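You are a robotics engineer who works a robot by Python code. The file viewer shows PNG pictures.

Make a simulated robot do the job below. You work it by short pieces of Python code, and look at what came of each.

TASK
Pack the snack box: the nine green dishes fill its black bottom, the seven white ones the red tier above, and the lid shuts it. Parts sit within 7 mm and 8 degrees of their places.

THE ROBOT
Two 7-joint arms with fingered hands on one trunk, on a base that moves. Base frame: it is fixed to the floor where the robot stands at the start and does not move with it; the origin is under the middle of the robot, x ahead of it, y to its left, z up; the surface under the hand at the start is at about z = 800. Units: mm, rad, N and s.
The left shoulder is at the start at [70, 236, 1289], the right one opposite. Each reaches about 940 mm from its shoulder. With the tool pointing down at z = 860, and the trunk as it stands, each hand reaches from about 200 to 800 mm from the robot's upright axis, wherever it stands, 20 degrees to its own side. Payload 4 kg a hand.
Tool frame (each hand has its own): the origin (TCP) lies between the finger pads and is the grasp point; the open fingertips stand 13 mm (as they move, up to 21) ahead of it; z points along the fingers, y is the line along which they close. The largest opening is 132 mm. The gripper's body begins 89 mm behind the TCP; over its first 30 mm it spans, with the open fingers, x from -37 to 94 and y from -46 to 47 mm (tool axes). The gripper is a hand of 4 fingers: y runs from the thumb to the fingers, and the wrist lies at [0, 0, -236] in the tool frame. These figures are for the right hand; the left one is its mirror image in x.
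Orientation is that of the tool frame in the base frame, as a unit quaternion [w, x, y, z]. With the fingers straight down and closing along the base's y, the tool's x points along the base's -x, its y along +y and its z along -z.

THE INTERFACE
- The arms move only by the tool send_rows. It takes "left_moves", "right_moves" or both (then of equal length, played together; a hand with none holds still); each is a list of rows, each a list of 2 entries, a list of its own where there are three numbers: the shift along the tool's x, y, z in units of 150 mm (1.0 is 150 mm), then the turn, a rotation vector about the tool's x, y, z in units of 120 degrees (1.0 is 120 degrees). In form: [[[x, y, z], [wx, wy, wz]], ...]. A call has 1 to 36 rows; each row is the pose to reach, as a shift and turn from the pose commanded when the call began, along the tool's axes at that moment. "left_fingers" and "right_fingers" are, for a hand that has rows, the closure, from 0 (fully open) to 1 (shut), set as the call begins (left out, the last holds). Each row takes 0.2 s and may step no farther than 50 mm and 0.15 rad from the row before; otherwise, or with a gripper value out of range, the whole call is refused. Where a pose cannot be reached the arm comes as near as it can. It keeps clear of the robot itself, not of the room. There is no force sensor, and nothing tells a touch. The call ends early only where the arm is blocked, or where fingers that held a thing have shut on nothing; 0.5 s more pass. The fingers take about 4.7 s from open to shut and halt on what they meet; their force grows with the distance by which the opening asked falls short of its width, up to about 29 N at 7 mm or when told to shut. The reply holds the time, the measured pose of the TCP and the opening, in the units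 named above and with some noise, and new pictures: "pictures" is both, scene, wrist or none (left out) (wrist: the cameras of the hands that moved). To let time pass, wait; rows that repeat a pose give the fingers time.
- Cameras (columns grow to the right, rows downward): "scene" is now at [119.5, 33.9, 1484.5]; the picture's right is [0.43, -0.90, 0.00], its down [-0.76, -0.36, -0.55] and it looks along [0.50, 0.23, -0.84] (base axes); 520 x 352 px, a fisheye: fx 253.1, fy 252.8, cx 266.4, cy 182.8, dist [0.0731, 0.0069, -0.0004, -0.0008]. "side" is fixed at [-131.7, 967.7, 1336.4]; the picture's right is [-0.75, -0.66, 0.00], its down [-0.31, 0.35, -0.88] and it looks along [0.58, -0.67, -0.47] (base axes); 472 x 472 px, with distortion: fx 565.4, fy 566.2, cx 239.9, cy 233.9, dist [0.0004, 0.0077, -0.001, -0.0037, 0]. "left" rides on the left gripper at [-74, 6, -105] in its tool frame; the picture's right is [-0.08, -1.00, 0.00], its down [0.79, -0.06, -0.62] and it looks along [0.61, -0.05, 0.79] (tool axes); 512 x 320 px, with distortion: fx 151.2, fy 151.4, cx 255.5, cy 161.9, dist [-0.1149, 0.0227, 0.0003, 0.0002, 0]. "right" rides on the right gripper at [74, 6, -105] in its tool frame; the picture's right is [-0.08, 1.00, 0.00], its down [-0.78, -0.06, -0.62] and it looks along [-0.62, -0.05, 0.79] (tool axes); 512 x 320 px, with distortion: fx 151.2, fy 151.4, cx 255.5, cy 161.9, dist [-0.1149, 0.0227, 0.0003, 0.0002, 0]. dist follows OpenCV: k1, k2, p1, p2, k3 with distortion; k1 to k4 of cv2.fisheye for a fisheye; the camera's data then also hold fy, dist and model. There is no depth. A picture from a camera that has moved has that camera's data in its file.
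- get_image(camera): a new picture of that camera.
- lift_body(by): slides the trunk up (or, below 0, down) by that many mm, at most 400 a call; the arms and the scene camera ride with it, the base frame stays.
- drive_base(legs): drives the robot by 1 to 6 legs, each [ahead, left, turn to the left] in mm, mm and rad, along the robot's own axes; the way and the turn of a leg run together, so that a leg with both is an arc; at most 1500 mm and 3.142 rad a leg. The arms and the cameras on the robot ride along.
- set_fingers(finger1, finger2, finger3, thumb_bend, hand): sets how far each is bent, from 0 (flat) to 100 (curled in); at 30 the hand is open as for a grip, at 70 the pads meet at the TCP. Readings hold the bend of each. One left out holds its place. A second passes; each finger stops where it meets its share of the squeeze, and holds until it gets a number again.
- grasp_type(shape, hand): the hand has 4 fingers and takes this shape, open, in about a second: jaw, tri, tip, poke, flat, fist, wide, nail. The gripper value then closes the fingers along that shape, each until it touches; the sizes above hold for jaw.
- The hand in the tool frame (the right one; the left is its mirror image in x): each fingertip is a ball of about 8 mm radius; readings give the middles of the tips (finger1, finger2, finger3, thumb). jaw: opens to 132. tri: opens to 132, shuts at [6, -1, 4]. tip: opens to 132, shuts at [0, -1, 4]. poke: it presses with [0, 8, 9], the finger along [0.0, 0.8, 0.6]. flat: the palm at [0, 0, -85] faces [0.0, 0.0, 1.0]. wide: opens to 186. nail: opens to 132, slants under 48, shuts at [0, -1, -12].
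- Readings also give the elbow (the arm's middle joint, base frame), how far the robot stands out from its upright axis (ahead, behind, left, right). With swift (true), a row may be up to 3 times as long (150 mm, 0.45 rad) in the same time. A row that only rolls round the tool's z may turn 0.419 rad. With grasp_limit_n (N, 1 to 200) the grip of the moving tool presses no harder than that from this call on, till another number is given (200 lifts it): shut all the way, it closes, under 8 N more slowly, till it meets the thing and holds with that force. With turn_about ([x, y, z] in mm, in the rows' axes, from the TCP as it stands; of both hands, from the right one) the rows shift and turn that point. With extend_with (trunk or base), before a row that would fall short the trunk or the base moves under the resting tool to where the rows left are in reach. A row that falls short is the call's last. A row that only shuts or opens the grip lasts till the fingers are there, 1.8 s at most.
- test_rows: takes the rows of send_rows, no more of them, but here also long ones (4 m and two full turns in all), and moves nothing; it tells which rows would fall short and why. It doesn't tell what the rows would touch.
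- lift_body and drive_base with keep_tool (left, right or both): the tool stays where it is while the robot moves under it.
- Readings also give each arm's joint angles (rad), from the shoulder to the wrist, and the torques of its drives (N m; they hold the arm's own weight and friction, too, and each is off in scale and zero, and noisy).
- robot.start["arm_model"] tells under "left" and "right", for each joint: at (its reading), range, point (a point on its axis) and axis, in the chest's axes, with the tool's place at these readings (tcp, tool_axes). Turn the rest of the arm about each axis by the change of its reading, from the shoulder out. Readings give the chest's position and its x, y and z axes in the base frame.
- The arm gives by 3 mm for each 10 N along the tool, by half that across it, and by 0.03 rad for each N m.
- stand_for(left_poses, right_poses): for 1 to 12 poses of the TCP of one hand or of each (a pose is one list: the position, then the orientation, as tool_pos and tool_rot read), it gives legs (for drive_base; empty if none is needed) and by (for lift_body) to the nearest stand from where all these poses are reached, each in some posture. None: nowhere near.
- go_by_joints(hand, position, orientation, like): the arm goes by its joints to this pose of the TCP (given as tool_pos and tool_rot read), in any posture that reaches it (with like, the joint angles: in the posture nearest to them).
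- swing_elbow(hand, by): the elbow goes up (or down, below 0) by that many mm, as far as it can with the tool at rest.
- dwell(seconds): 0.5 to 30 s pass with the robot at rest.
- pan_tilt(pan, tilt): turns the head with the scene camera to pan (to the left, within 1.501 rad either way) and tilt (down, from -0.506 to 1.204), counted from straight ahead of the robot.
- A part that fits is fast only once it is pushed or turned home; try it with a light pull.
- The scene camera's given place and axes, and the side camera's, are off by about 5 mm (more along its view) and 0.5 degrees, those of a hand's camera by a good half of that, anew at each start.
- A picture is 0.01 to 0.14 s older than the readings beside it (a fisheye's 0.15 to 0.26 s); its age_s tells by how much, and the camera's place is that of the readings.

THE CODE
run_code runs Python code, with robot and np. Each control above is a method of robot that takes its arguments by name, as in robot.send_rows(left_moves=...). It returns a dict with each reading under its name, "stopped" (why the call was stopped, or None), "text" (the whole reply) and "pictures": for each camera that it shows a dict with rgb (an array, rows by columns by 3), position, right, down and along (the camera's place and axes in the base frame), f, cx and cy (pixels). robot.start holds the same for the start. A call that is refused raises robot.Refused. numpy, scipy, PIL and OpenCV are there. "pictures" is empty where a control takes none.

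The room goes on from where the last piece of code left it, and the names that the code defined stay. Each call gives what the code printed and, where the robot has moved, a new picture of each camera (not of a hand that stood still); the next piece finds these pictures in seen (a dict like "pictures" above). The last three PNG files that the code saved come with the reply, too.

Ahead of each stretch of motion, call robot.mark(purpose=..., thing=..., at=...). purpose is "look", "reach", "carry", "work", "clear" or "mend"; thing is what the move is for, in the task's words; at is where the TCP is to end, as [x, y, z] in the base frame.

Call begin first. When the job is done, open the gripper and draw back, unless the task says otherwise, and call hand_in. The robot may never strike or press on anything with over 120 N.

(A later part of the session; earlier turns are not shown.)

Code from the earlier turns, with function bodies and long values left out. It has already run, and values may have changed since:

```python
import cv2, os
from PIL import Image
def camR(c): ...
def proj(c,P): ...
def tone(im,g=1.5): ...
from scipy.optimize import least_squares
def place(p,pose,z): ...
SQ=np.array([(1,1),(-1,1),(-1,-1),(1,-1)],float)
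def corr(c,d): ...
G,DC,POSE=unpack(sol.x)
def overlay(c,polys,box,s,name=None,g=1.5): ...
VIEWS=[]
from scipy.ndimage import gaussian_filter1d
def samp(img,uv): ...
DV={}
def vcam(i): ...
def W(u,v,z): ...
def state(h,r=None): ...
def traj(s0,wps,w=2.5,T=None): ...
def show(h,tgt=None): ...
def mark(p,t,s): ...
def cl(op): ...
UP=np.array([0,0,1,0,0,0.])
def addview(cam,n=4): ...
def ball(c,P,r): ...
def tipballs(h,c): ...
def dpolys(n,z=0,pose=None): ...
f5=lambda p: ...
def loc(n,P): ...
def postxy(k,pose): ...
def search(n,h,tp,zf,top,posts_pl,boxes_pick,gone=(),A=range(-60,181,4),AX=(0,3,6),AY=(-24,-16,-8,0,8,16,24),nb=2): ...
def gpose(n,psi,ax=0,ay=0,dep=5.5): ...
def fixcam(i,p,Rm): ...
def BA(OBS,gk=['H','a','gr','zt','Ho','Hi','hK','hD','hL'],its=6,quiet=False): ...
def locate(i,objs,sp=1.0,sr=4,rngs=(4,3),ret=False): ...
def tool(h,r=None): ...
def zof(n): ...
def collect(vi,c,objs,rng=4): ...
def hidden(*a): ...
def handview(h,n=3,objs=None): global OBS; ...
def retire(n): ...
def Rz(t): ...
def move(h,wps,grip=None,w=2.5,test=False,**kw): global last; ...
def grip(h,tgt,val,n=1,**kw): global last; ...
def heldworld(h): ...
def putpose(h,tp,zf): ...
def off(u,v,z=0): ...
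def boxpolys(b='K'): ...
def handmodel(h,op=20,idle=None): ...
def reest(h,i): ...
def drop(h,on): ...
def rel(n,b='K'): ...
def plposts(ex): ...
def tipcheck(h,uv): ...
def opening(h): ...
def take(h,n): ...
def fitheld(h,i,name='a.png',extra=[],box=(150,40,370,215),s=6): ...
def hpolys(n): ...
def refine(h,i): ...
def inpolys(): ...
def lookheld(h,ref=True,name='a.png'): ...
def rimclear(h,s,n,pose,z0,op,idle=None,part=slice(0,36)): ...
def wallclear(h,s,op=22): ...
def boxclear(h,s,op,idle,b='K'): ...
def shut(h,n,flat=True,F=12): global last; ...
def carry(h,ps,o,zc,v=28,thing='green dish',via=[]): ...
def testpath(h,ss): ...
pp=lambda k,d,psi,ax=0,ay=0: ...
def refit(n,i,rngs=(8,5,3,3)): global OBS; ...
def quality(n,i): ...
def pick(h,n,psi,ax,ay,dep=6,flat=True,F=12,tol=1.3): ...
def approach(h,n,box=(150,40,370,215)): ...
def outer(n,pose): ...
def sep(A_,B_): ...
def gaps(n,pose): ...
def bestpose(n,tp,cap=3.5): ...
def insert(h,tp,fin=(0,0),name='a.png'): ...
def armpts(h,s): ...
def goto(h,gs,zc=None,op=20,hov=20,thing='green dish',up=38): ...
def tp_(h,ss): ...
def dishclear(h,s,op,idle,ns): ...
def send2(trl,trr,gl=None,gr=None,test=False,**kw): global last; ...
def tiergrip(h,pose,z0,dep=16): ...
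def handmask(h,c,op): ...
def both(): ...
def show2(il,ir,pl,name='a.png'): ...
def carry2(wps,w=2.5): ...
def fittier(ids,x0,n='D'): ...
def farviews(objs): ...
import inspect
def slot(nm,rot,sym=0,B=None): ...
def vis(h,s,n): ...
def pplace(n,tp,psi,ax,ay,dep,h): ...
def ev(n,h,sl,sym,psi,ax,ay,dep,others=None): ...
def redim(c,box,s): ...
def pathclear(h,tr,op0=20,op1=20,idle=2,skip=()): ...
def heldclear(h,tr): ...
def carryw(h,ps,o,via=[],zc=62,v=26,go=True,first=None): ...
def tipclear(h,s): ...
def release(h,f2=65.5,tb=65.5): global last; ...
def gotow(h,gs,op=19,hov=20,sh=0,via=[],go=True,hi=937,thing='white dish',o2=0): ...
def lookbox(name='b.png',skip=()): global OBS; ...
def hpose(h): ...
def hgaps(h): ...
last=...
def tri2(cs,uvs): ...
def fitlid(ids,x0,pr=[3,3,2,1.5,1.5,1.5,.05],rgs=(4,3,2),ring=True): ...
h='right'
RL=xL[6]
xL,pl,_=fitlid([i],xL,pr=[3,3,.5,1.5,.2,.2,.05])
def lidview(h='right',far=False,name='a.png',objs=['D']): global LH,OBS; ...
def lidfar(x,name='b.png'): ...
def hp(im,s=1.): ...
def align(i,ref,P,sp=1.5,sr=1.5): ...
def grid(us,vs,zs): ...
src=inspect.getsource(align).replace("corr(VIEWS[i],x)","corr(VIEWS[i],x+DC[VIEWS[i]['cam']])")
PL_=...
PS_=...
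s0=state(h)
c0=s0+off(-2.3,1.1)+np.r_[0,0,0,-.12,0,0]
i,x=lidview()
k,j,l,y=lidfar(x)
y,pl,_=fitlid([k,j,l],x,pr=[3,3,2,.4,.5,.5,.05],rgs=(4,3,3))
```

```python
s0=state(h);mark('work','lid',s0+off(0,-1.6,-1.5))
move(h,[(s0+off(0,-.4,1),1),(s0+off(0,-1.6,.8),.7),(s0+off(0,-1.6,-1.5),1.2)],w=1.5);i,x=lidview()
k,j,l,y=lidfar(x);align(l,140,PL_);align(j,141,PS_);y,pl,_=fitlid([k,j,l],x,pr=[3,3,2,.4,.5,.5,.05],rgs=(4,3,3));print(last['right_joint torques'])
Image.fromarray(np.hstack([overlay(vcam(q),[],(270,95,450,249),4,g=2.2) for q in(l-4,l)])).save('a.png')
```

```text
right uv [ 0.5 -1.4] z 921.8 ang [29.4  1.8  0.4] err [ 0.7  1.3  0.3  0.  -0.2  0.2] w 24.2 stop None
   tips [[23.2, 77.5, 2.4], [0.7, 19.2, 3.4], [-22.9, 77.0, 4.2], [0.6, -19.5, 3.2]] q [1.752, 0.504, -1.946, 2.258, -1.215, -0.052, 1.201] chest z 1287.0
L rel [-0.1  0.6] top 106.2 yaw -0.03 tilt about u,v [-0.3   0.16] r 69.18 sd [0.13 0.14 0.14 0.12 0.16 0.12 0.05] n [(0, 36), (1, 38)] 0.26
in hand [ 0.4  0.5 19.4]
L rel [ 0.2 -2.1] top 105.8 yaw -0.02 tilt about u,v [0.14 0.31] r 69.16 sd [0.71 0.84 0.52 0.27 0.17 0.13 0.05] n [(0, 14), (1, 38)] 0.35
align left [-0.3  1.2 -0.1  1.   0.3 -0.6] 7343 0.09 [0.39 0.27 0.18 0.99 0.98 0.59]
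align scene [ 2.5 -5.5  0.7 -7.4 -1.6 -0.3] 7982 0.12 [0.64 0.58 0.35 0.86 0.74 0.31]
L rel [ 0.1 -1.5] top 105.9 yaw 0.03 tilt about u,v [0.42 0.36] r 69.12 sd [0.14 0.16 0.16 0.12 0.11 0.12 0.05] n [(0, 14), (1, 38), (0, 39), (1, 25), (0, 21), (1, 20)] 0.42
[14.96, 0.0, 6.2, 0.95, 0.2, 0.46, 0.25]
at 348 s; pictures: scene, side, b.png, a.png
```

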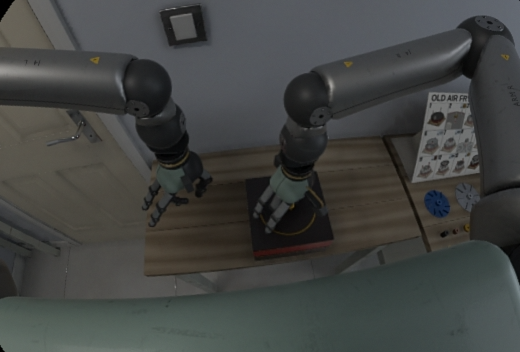

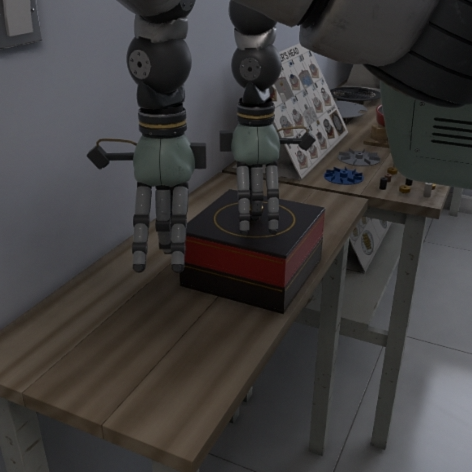

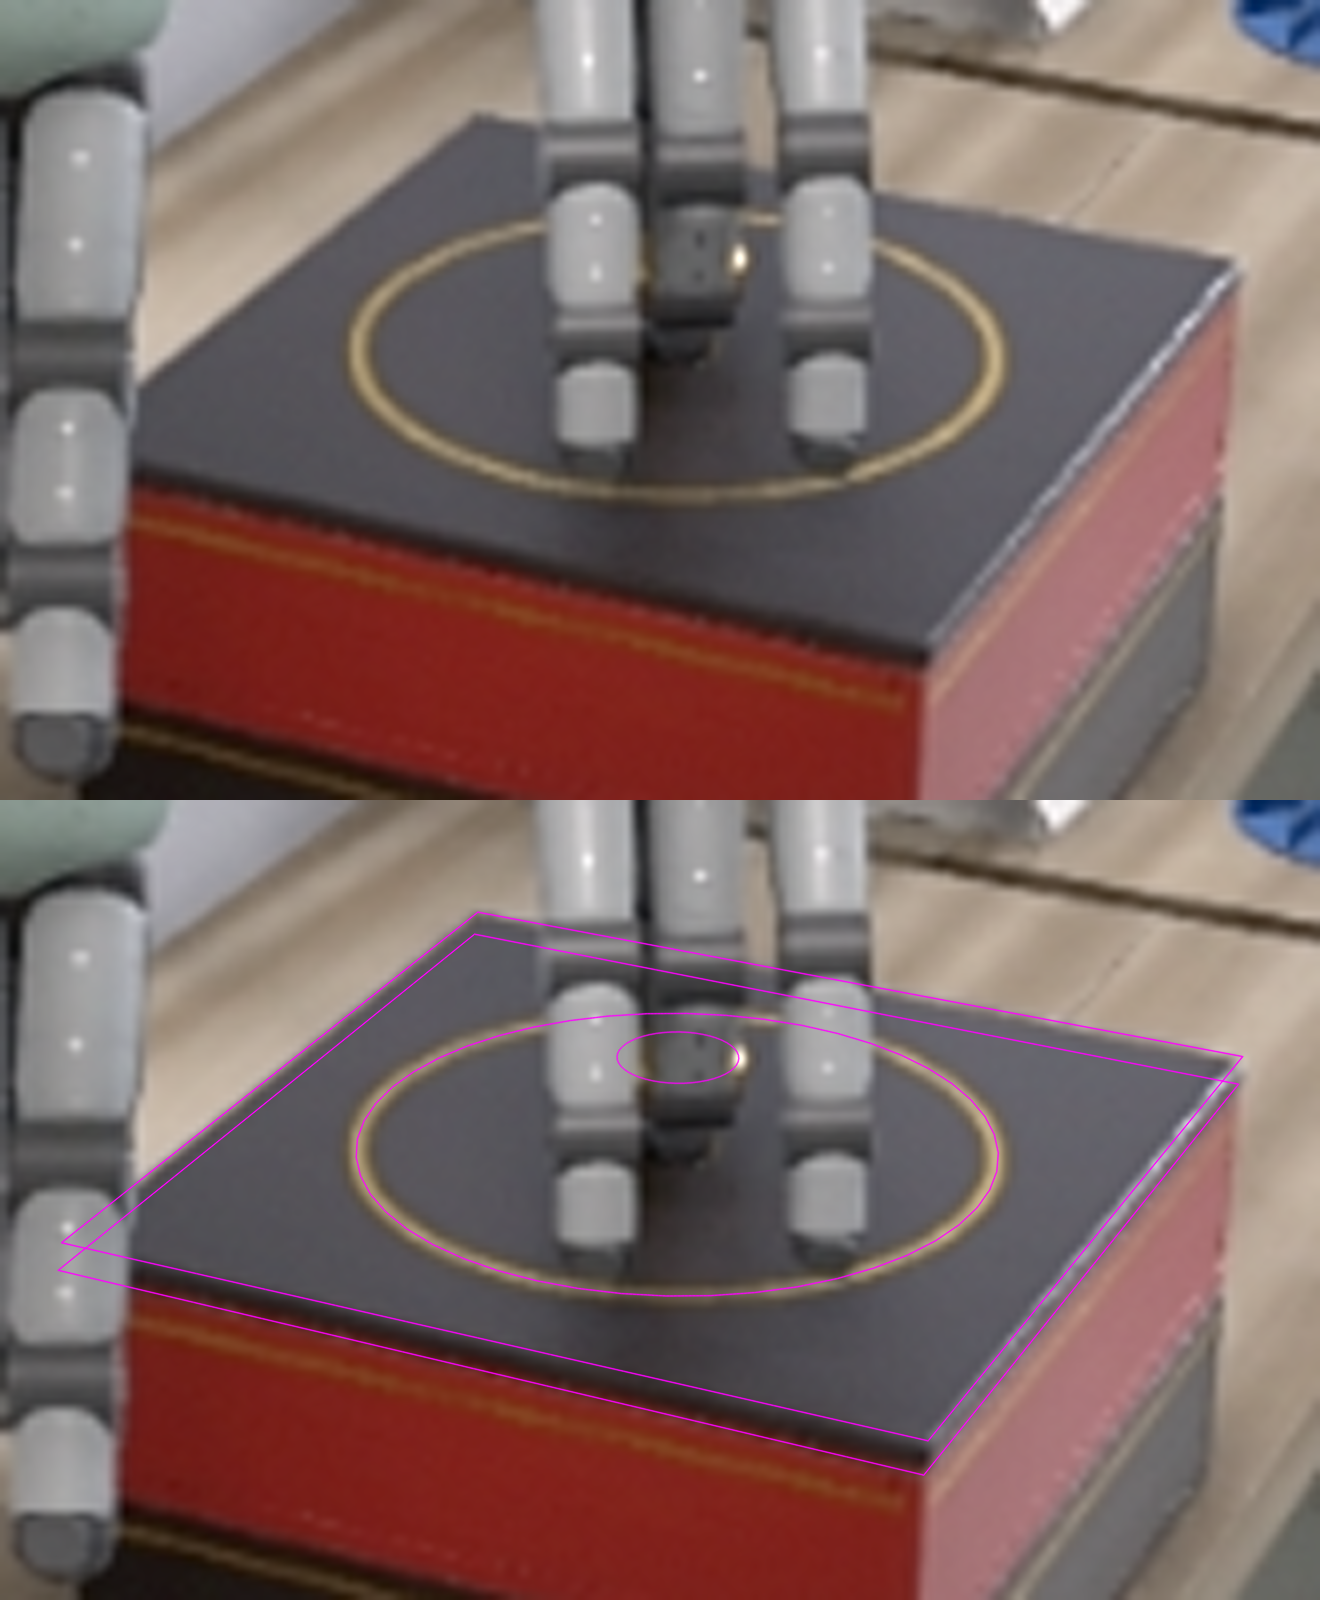

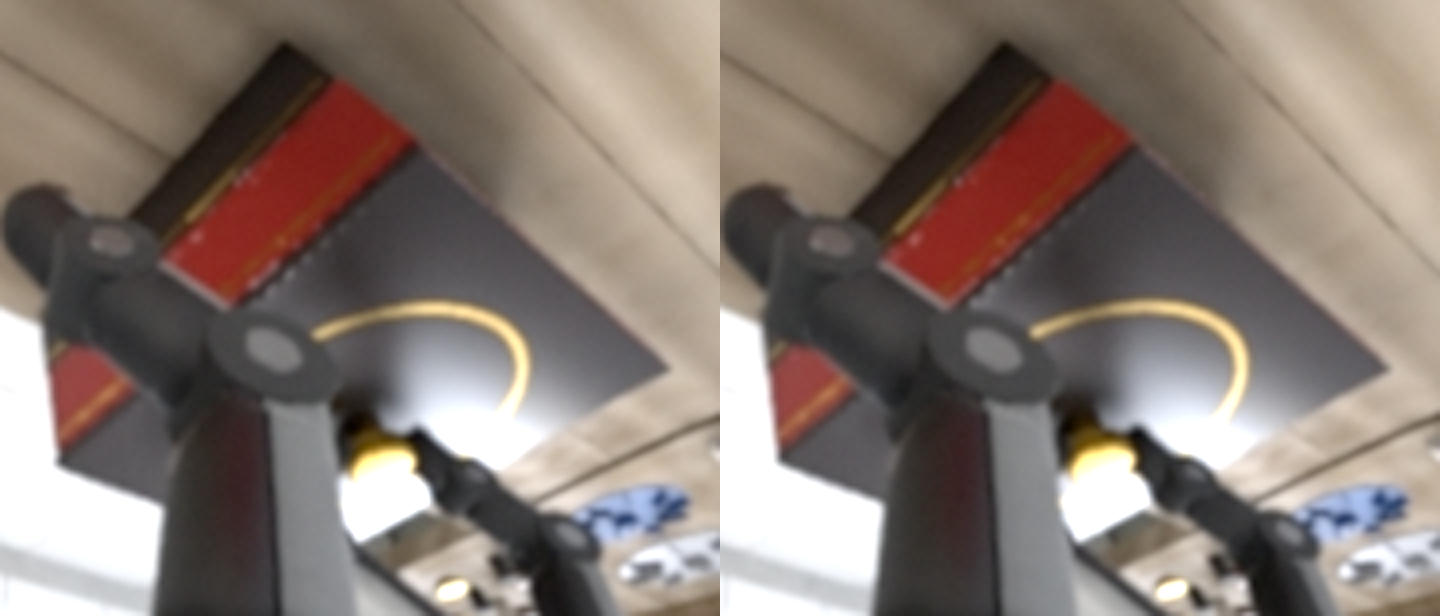

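```python
def face(c,e,zs=np.arange(112,40,-.125),hw=96.2):
    P=place(SQ*hw,POSE['D'],0);a,b=P[e],P[(e+1)%4];Q=a+(b-a)*np.linspace(-.02,1.02,600)[:,None]
    return samp(c['rgb'].astype(np.float32),proj(c,Q[None]+np.c_[0*zs,0*zs,zs+G['zt']][:,None])),zs
k2=addview('side',12);DV[k2]=DV[142].copy();print(SQ)
rows=[]
for kk in(k-4,k2):
    r=[]
    for e in range(4):
        c=vcam(kk);P=place(SQ*96,POSE['D'],0)
        if (c['position']-P[e])@np.cross(P[(e+1)%4]-P[e],[0,0,1])<0: continue
        im,zs=face(c,e);r.append(tone(im,2.2));o=[]
        for a in range(90,560,80):
            p=im[:,a:a+80].mean(1);g=gaussian_filter1d(p[:,1],5,order=1);rg_=gaussian_filter1d(p[:,0]-p[:,1],5,order=1);m=zs>103;m2=(zs>96)&(zs<104)
            o.append((float(zs[m][np.argmax(abs(g[m]))]),float(zs[m2][np.argmax(rg_[m2])])))
        print(kk,e,o)
    rows.append(np.hstack(r))
Image.fromarray(np.vstack(rows)).save('a.png')
for v in(104,117,123): fitlid([v],np.r_[xL[:4],0,0,RL],pr=[2,2,.7,.4,.3,.3,.05],rgs=(4,3,3))
fitlid([k2],np.r_[y[:4],0,0,RL],pr=[2,2,.7,.4,.3,.3,.05],rgs=(4,3,3));
```

```text
[[ 1.  1.]
 [-1.  1.]
 [-1. -1.]
 [ 1. -1.]]
151 0 [(108.625, 100.625), (108.5, 100.625), (108.375, 100.5), (108.0, 100.625), (108.125, 100.5), (108.625, 100.625)]
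151 1 [(109.875, 101.125), (109.5, 101.25), (109.25, 101.0), (108.75, 101.125), (104.5, 100.75), (104.125, 100.625)]
158 0 [(106.625, 100.625), (106.625, 100.625), (106.5, 100.5), (105.75, 100.5), (105.875, 100.625), (106.75, 100.375)]
158 1 [(108.125, 100.125), (108.375, 100.375), (108.375, 100.625), (108.375, 100.0), (108.25, 100.25), (104.0, 100.125)]
L rel [ 178.  -309.7] top 8.7 yaw 0.07 tilt about u,v [-0.02  0.18] r 69.15 sd [0.93 1.06 0.56 0.37 0.28 0.25 0.05] n [(0, 3), (1, 16)] 0.59
L rel [ 176.9 -308.7] top 8.9 yaw -0.05 tilt about u,v [-0.13  0.12] r 69.17 sd [1.07 1.1  0.58 0.37 0.28 0.28 0.05] n [(0, 3), (1, 9)] 0.27
L rel [ 177.9 -309.8] top 8.7 yaw 0.07 tilt about u,v [-0.02  0.19] r 69.15 sd [0.94 1.07 0.56 0.37 0.28 0.25 0.05] n [(0, 3), (1, 16)] 0.61
L rel [ 0.5 -2.8] top 105.4 yaw 0.06 tilt about u,v [0.22 0.24] r 69.15 sd [0.7  0.83 0.52 0.27 0.16 0.13 0.05] n [(0, 14), (1, 38)] 0.31
at 348 s; pictures: a.png
```

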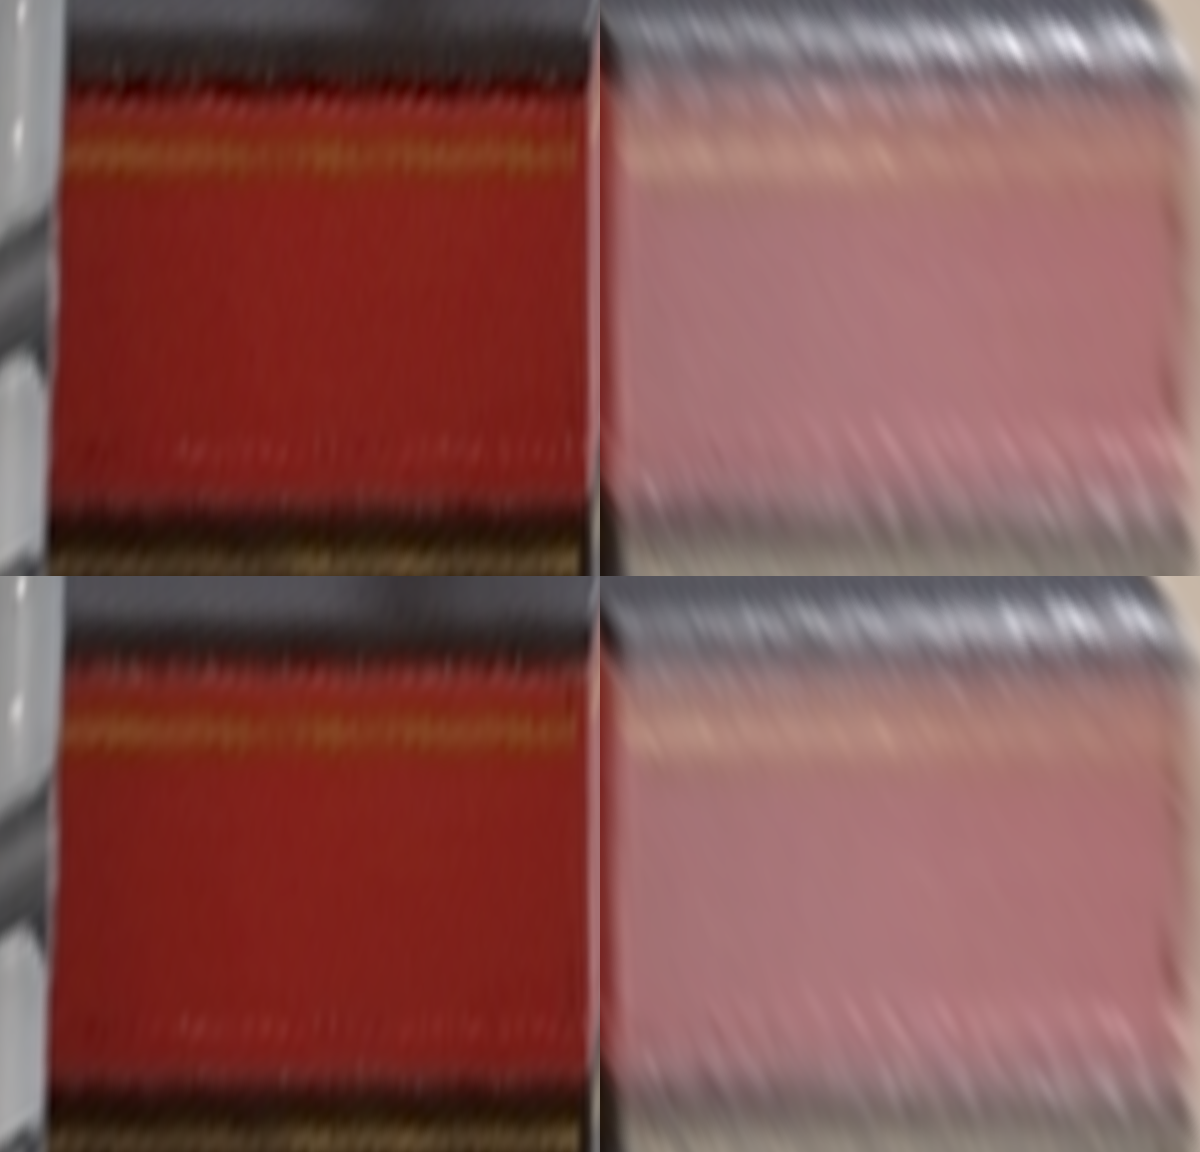

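```python
pk=np.r_[W(10,-230,0)[:2],1000,30,0,0];mark('clear','lid',pk)
grip(h,None,cl(40),n=1);assert last['right_grip_width']>34
s0=state(h);trr=traj(s0,[(s0+UP*18,8),(s0+UP*50+off(0,-10),16),(pk,28)])
sl=state('left',last);trl=traj(state('left'),[(state('left')+off(0,30,35),4)],T=[len(trr)-2.5])
send2(trl,trr,cl(90),cl(100))
k,j,l,y=lidfar(np.r_[y[:4],0,0,RL]);align(j,141,PS_);fitlid([k,j],np.r_[POSE['D'][:2],G['zt']+106.3,y[3],0,0,RL],pr=[3,3,2,.4,.5,.5,.05],rgs=(4,3,3))
ir=addview('right',4);Image.fromarray(overlay(vcam(ir),[],(300,20,512,230),5,g=2.2)).save('a.png')
Image.fromarray(overlay(vcam(k),[],(160,175,340,325),7,g=2.2)).save('b.png')
```

```text
right uv [ 0.7 -1.9] z 919.2 ang [29.4  2.1  0.4] err None w 42.3 stop None
   tips [[23.5, 102.3, -11.6], [-0.2, 28.6, 4.2], [-23.0, 101.7, -12.6], [-0.6, -29.7, 2.6]] q [1.745, 0.504, -1.951, 2.255, -1.211, -0.058, 1.192] chest z 1286.9
left uv [ 30.9 250.7] z 999.0 ang [24.9  2.9  0.2] err [-0.2  0.3  1.1 -0.  -0.2 -0.1] w 87.9 stop None
   tips [[-23.4, 103.1, -13.0], [0.3, 52.3, 5.3], [22.8, 103.4, -11.9], [-0.2, -54.1, 4.2]] q [2.065, 0.557, -2.049, 2.255, -1.203, 0.216, -1.077] chest z 1288.7
right uv [   9.1 -228.8] z 1001.4 ang [29.8  0.1 -0.6] err [-1.2  1.   1.4 -0.2  0.1 -0.6] w 98.7 stop None
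   tips [[23.5, 102.3, -11.6], [0.3, 58.0, 4.8], [-23.0, 101.7, -12.6], [0.2, -59.0, 3.6]] q [2.192, 1.189, -2.18, 2.332, -1.408, 0.145, 0.567] chest z 1288.7
L rel [ 0.6 -2.9] top 105.4 yaw 0.12 tilt about u,v [0.22 0.27] r 69.15 sd [0.7  0.83 0.51 0.26 0.16 0.13 0.05] n [(0, 15), (1, 38)] 0.28
align scene [ 0.8 -4.1  0.2 -5.4 -0.1 -0.5] 7982 0.12 [0.55 0.55 0.34 0.81 0.67 0.29]
L rel [-0.  -0.6] top 106.5 yaw 0.07 tilt about u,v [0.33 0.53] r 69.12 sd [0.19 0.14 0.19 0.15 0.15 0.13 0.05] n [(0, 15), (1, 38), (0, 45), (1, 48)] 0.29
at 355 s; pictures: scene, right, left, side, a.png, b.png
```

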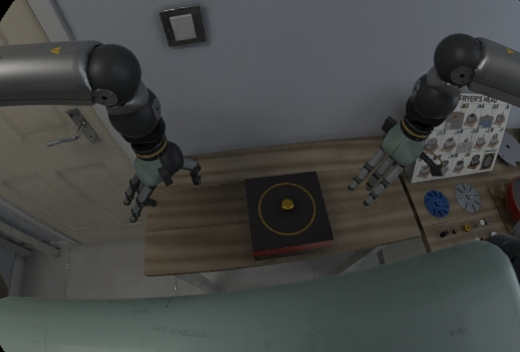

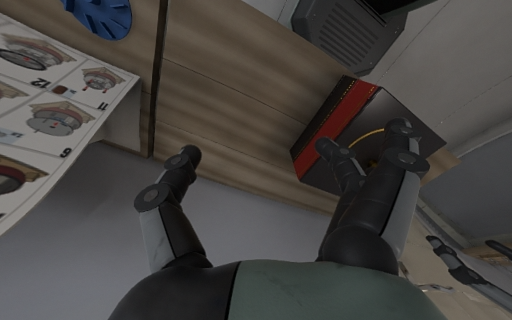

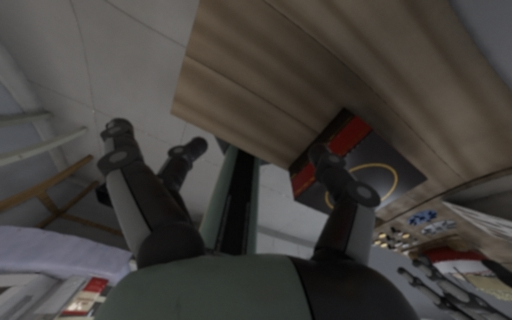

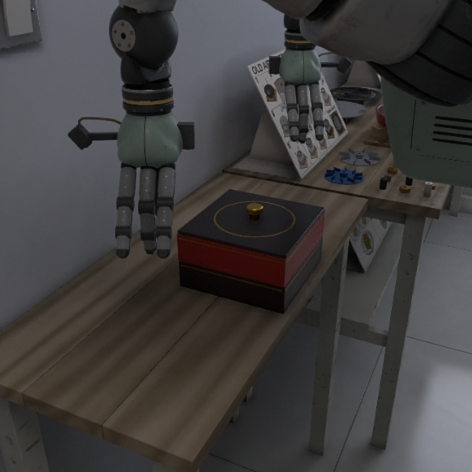

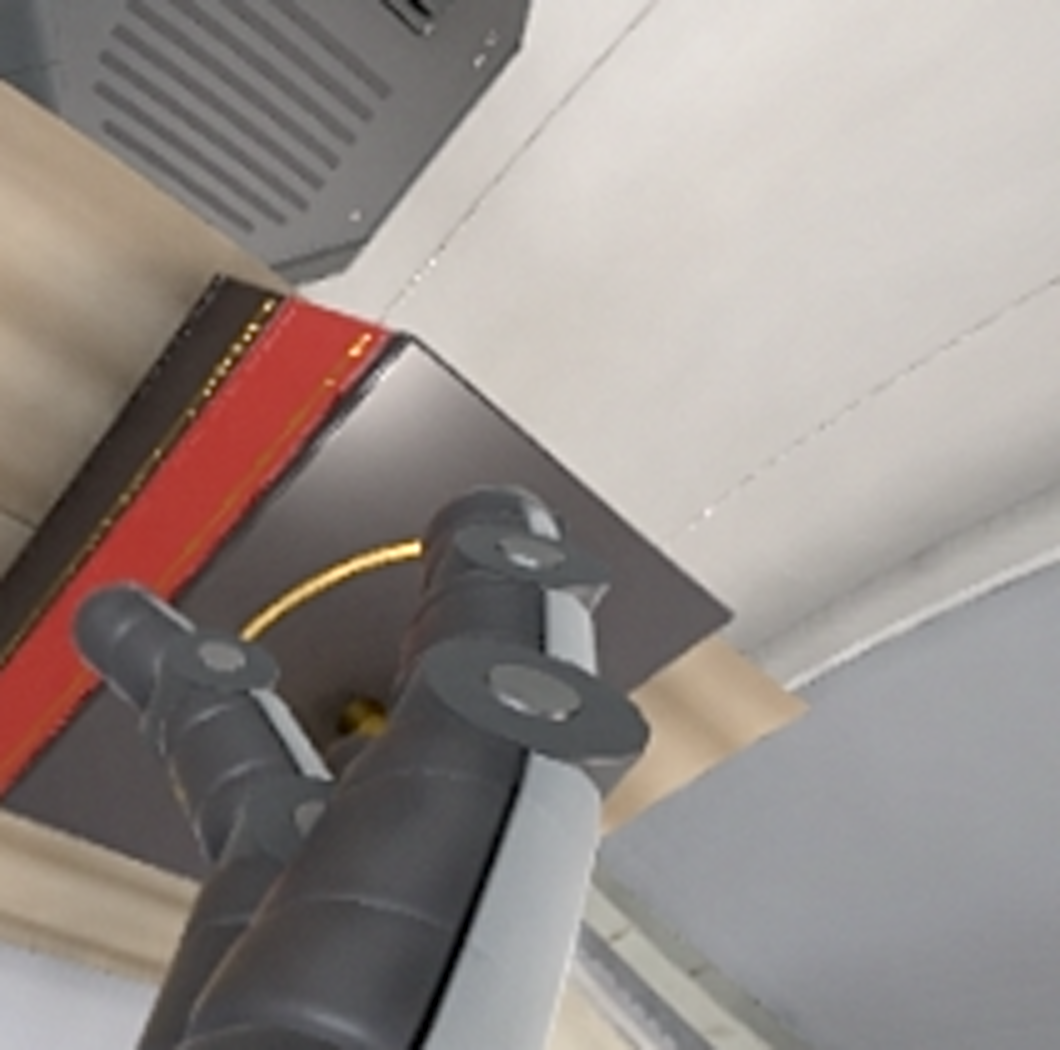

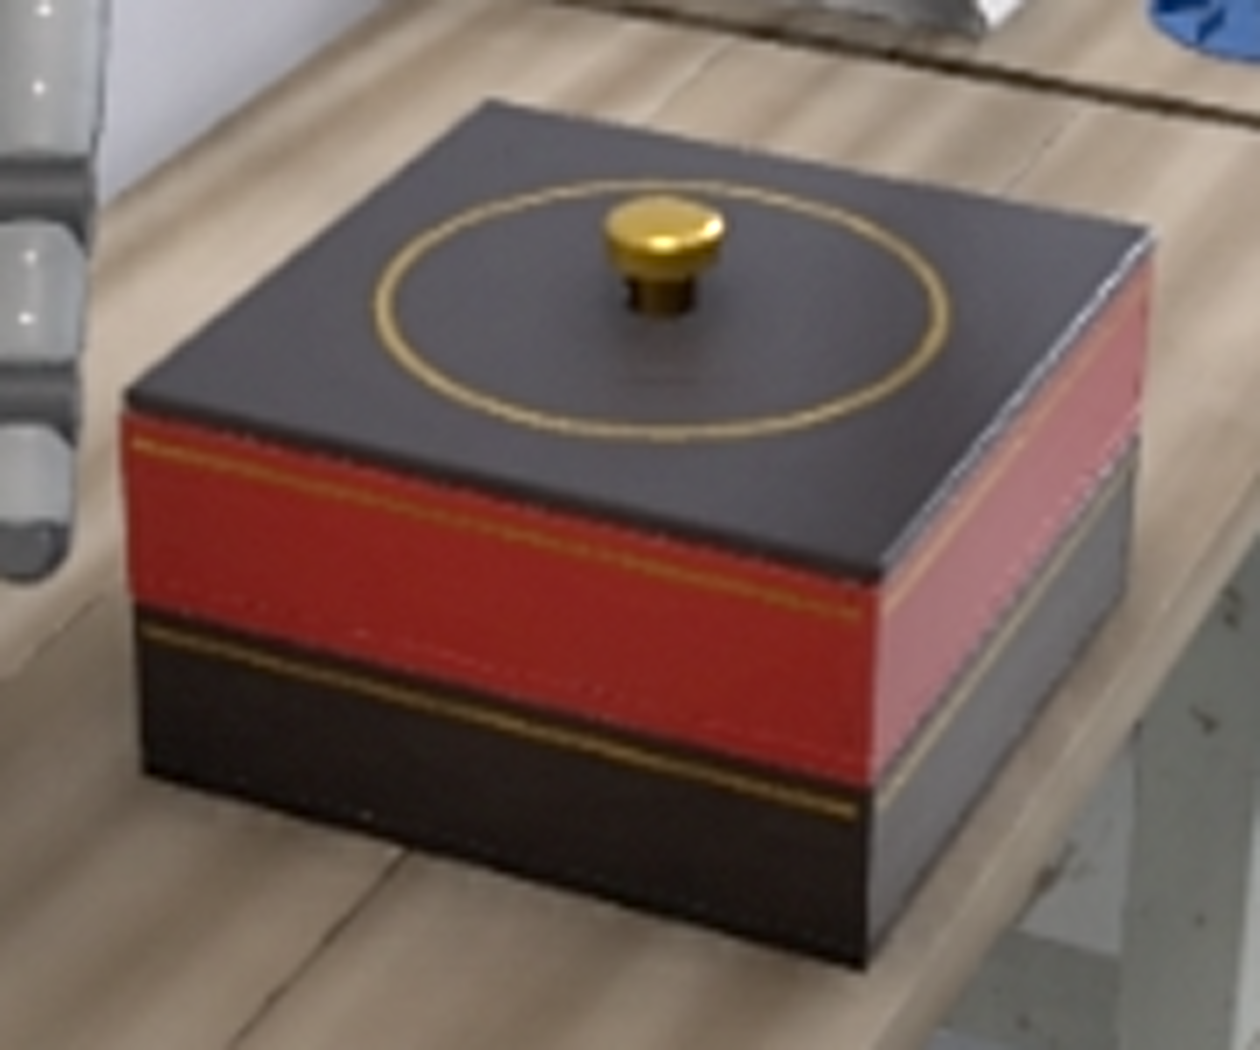

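Request:
hand_in()

```text
Handed in.
```

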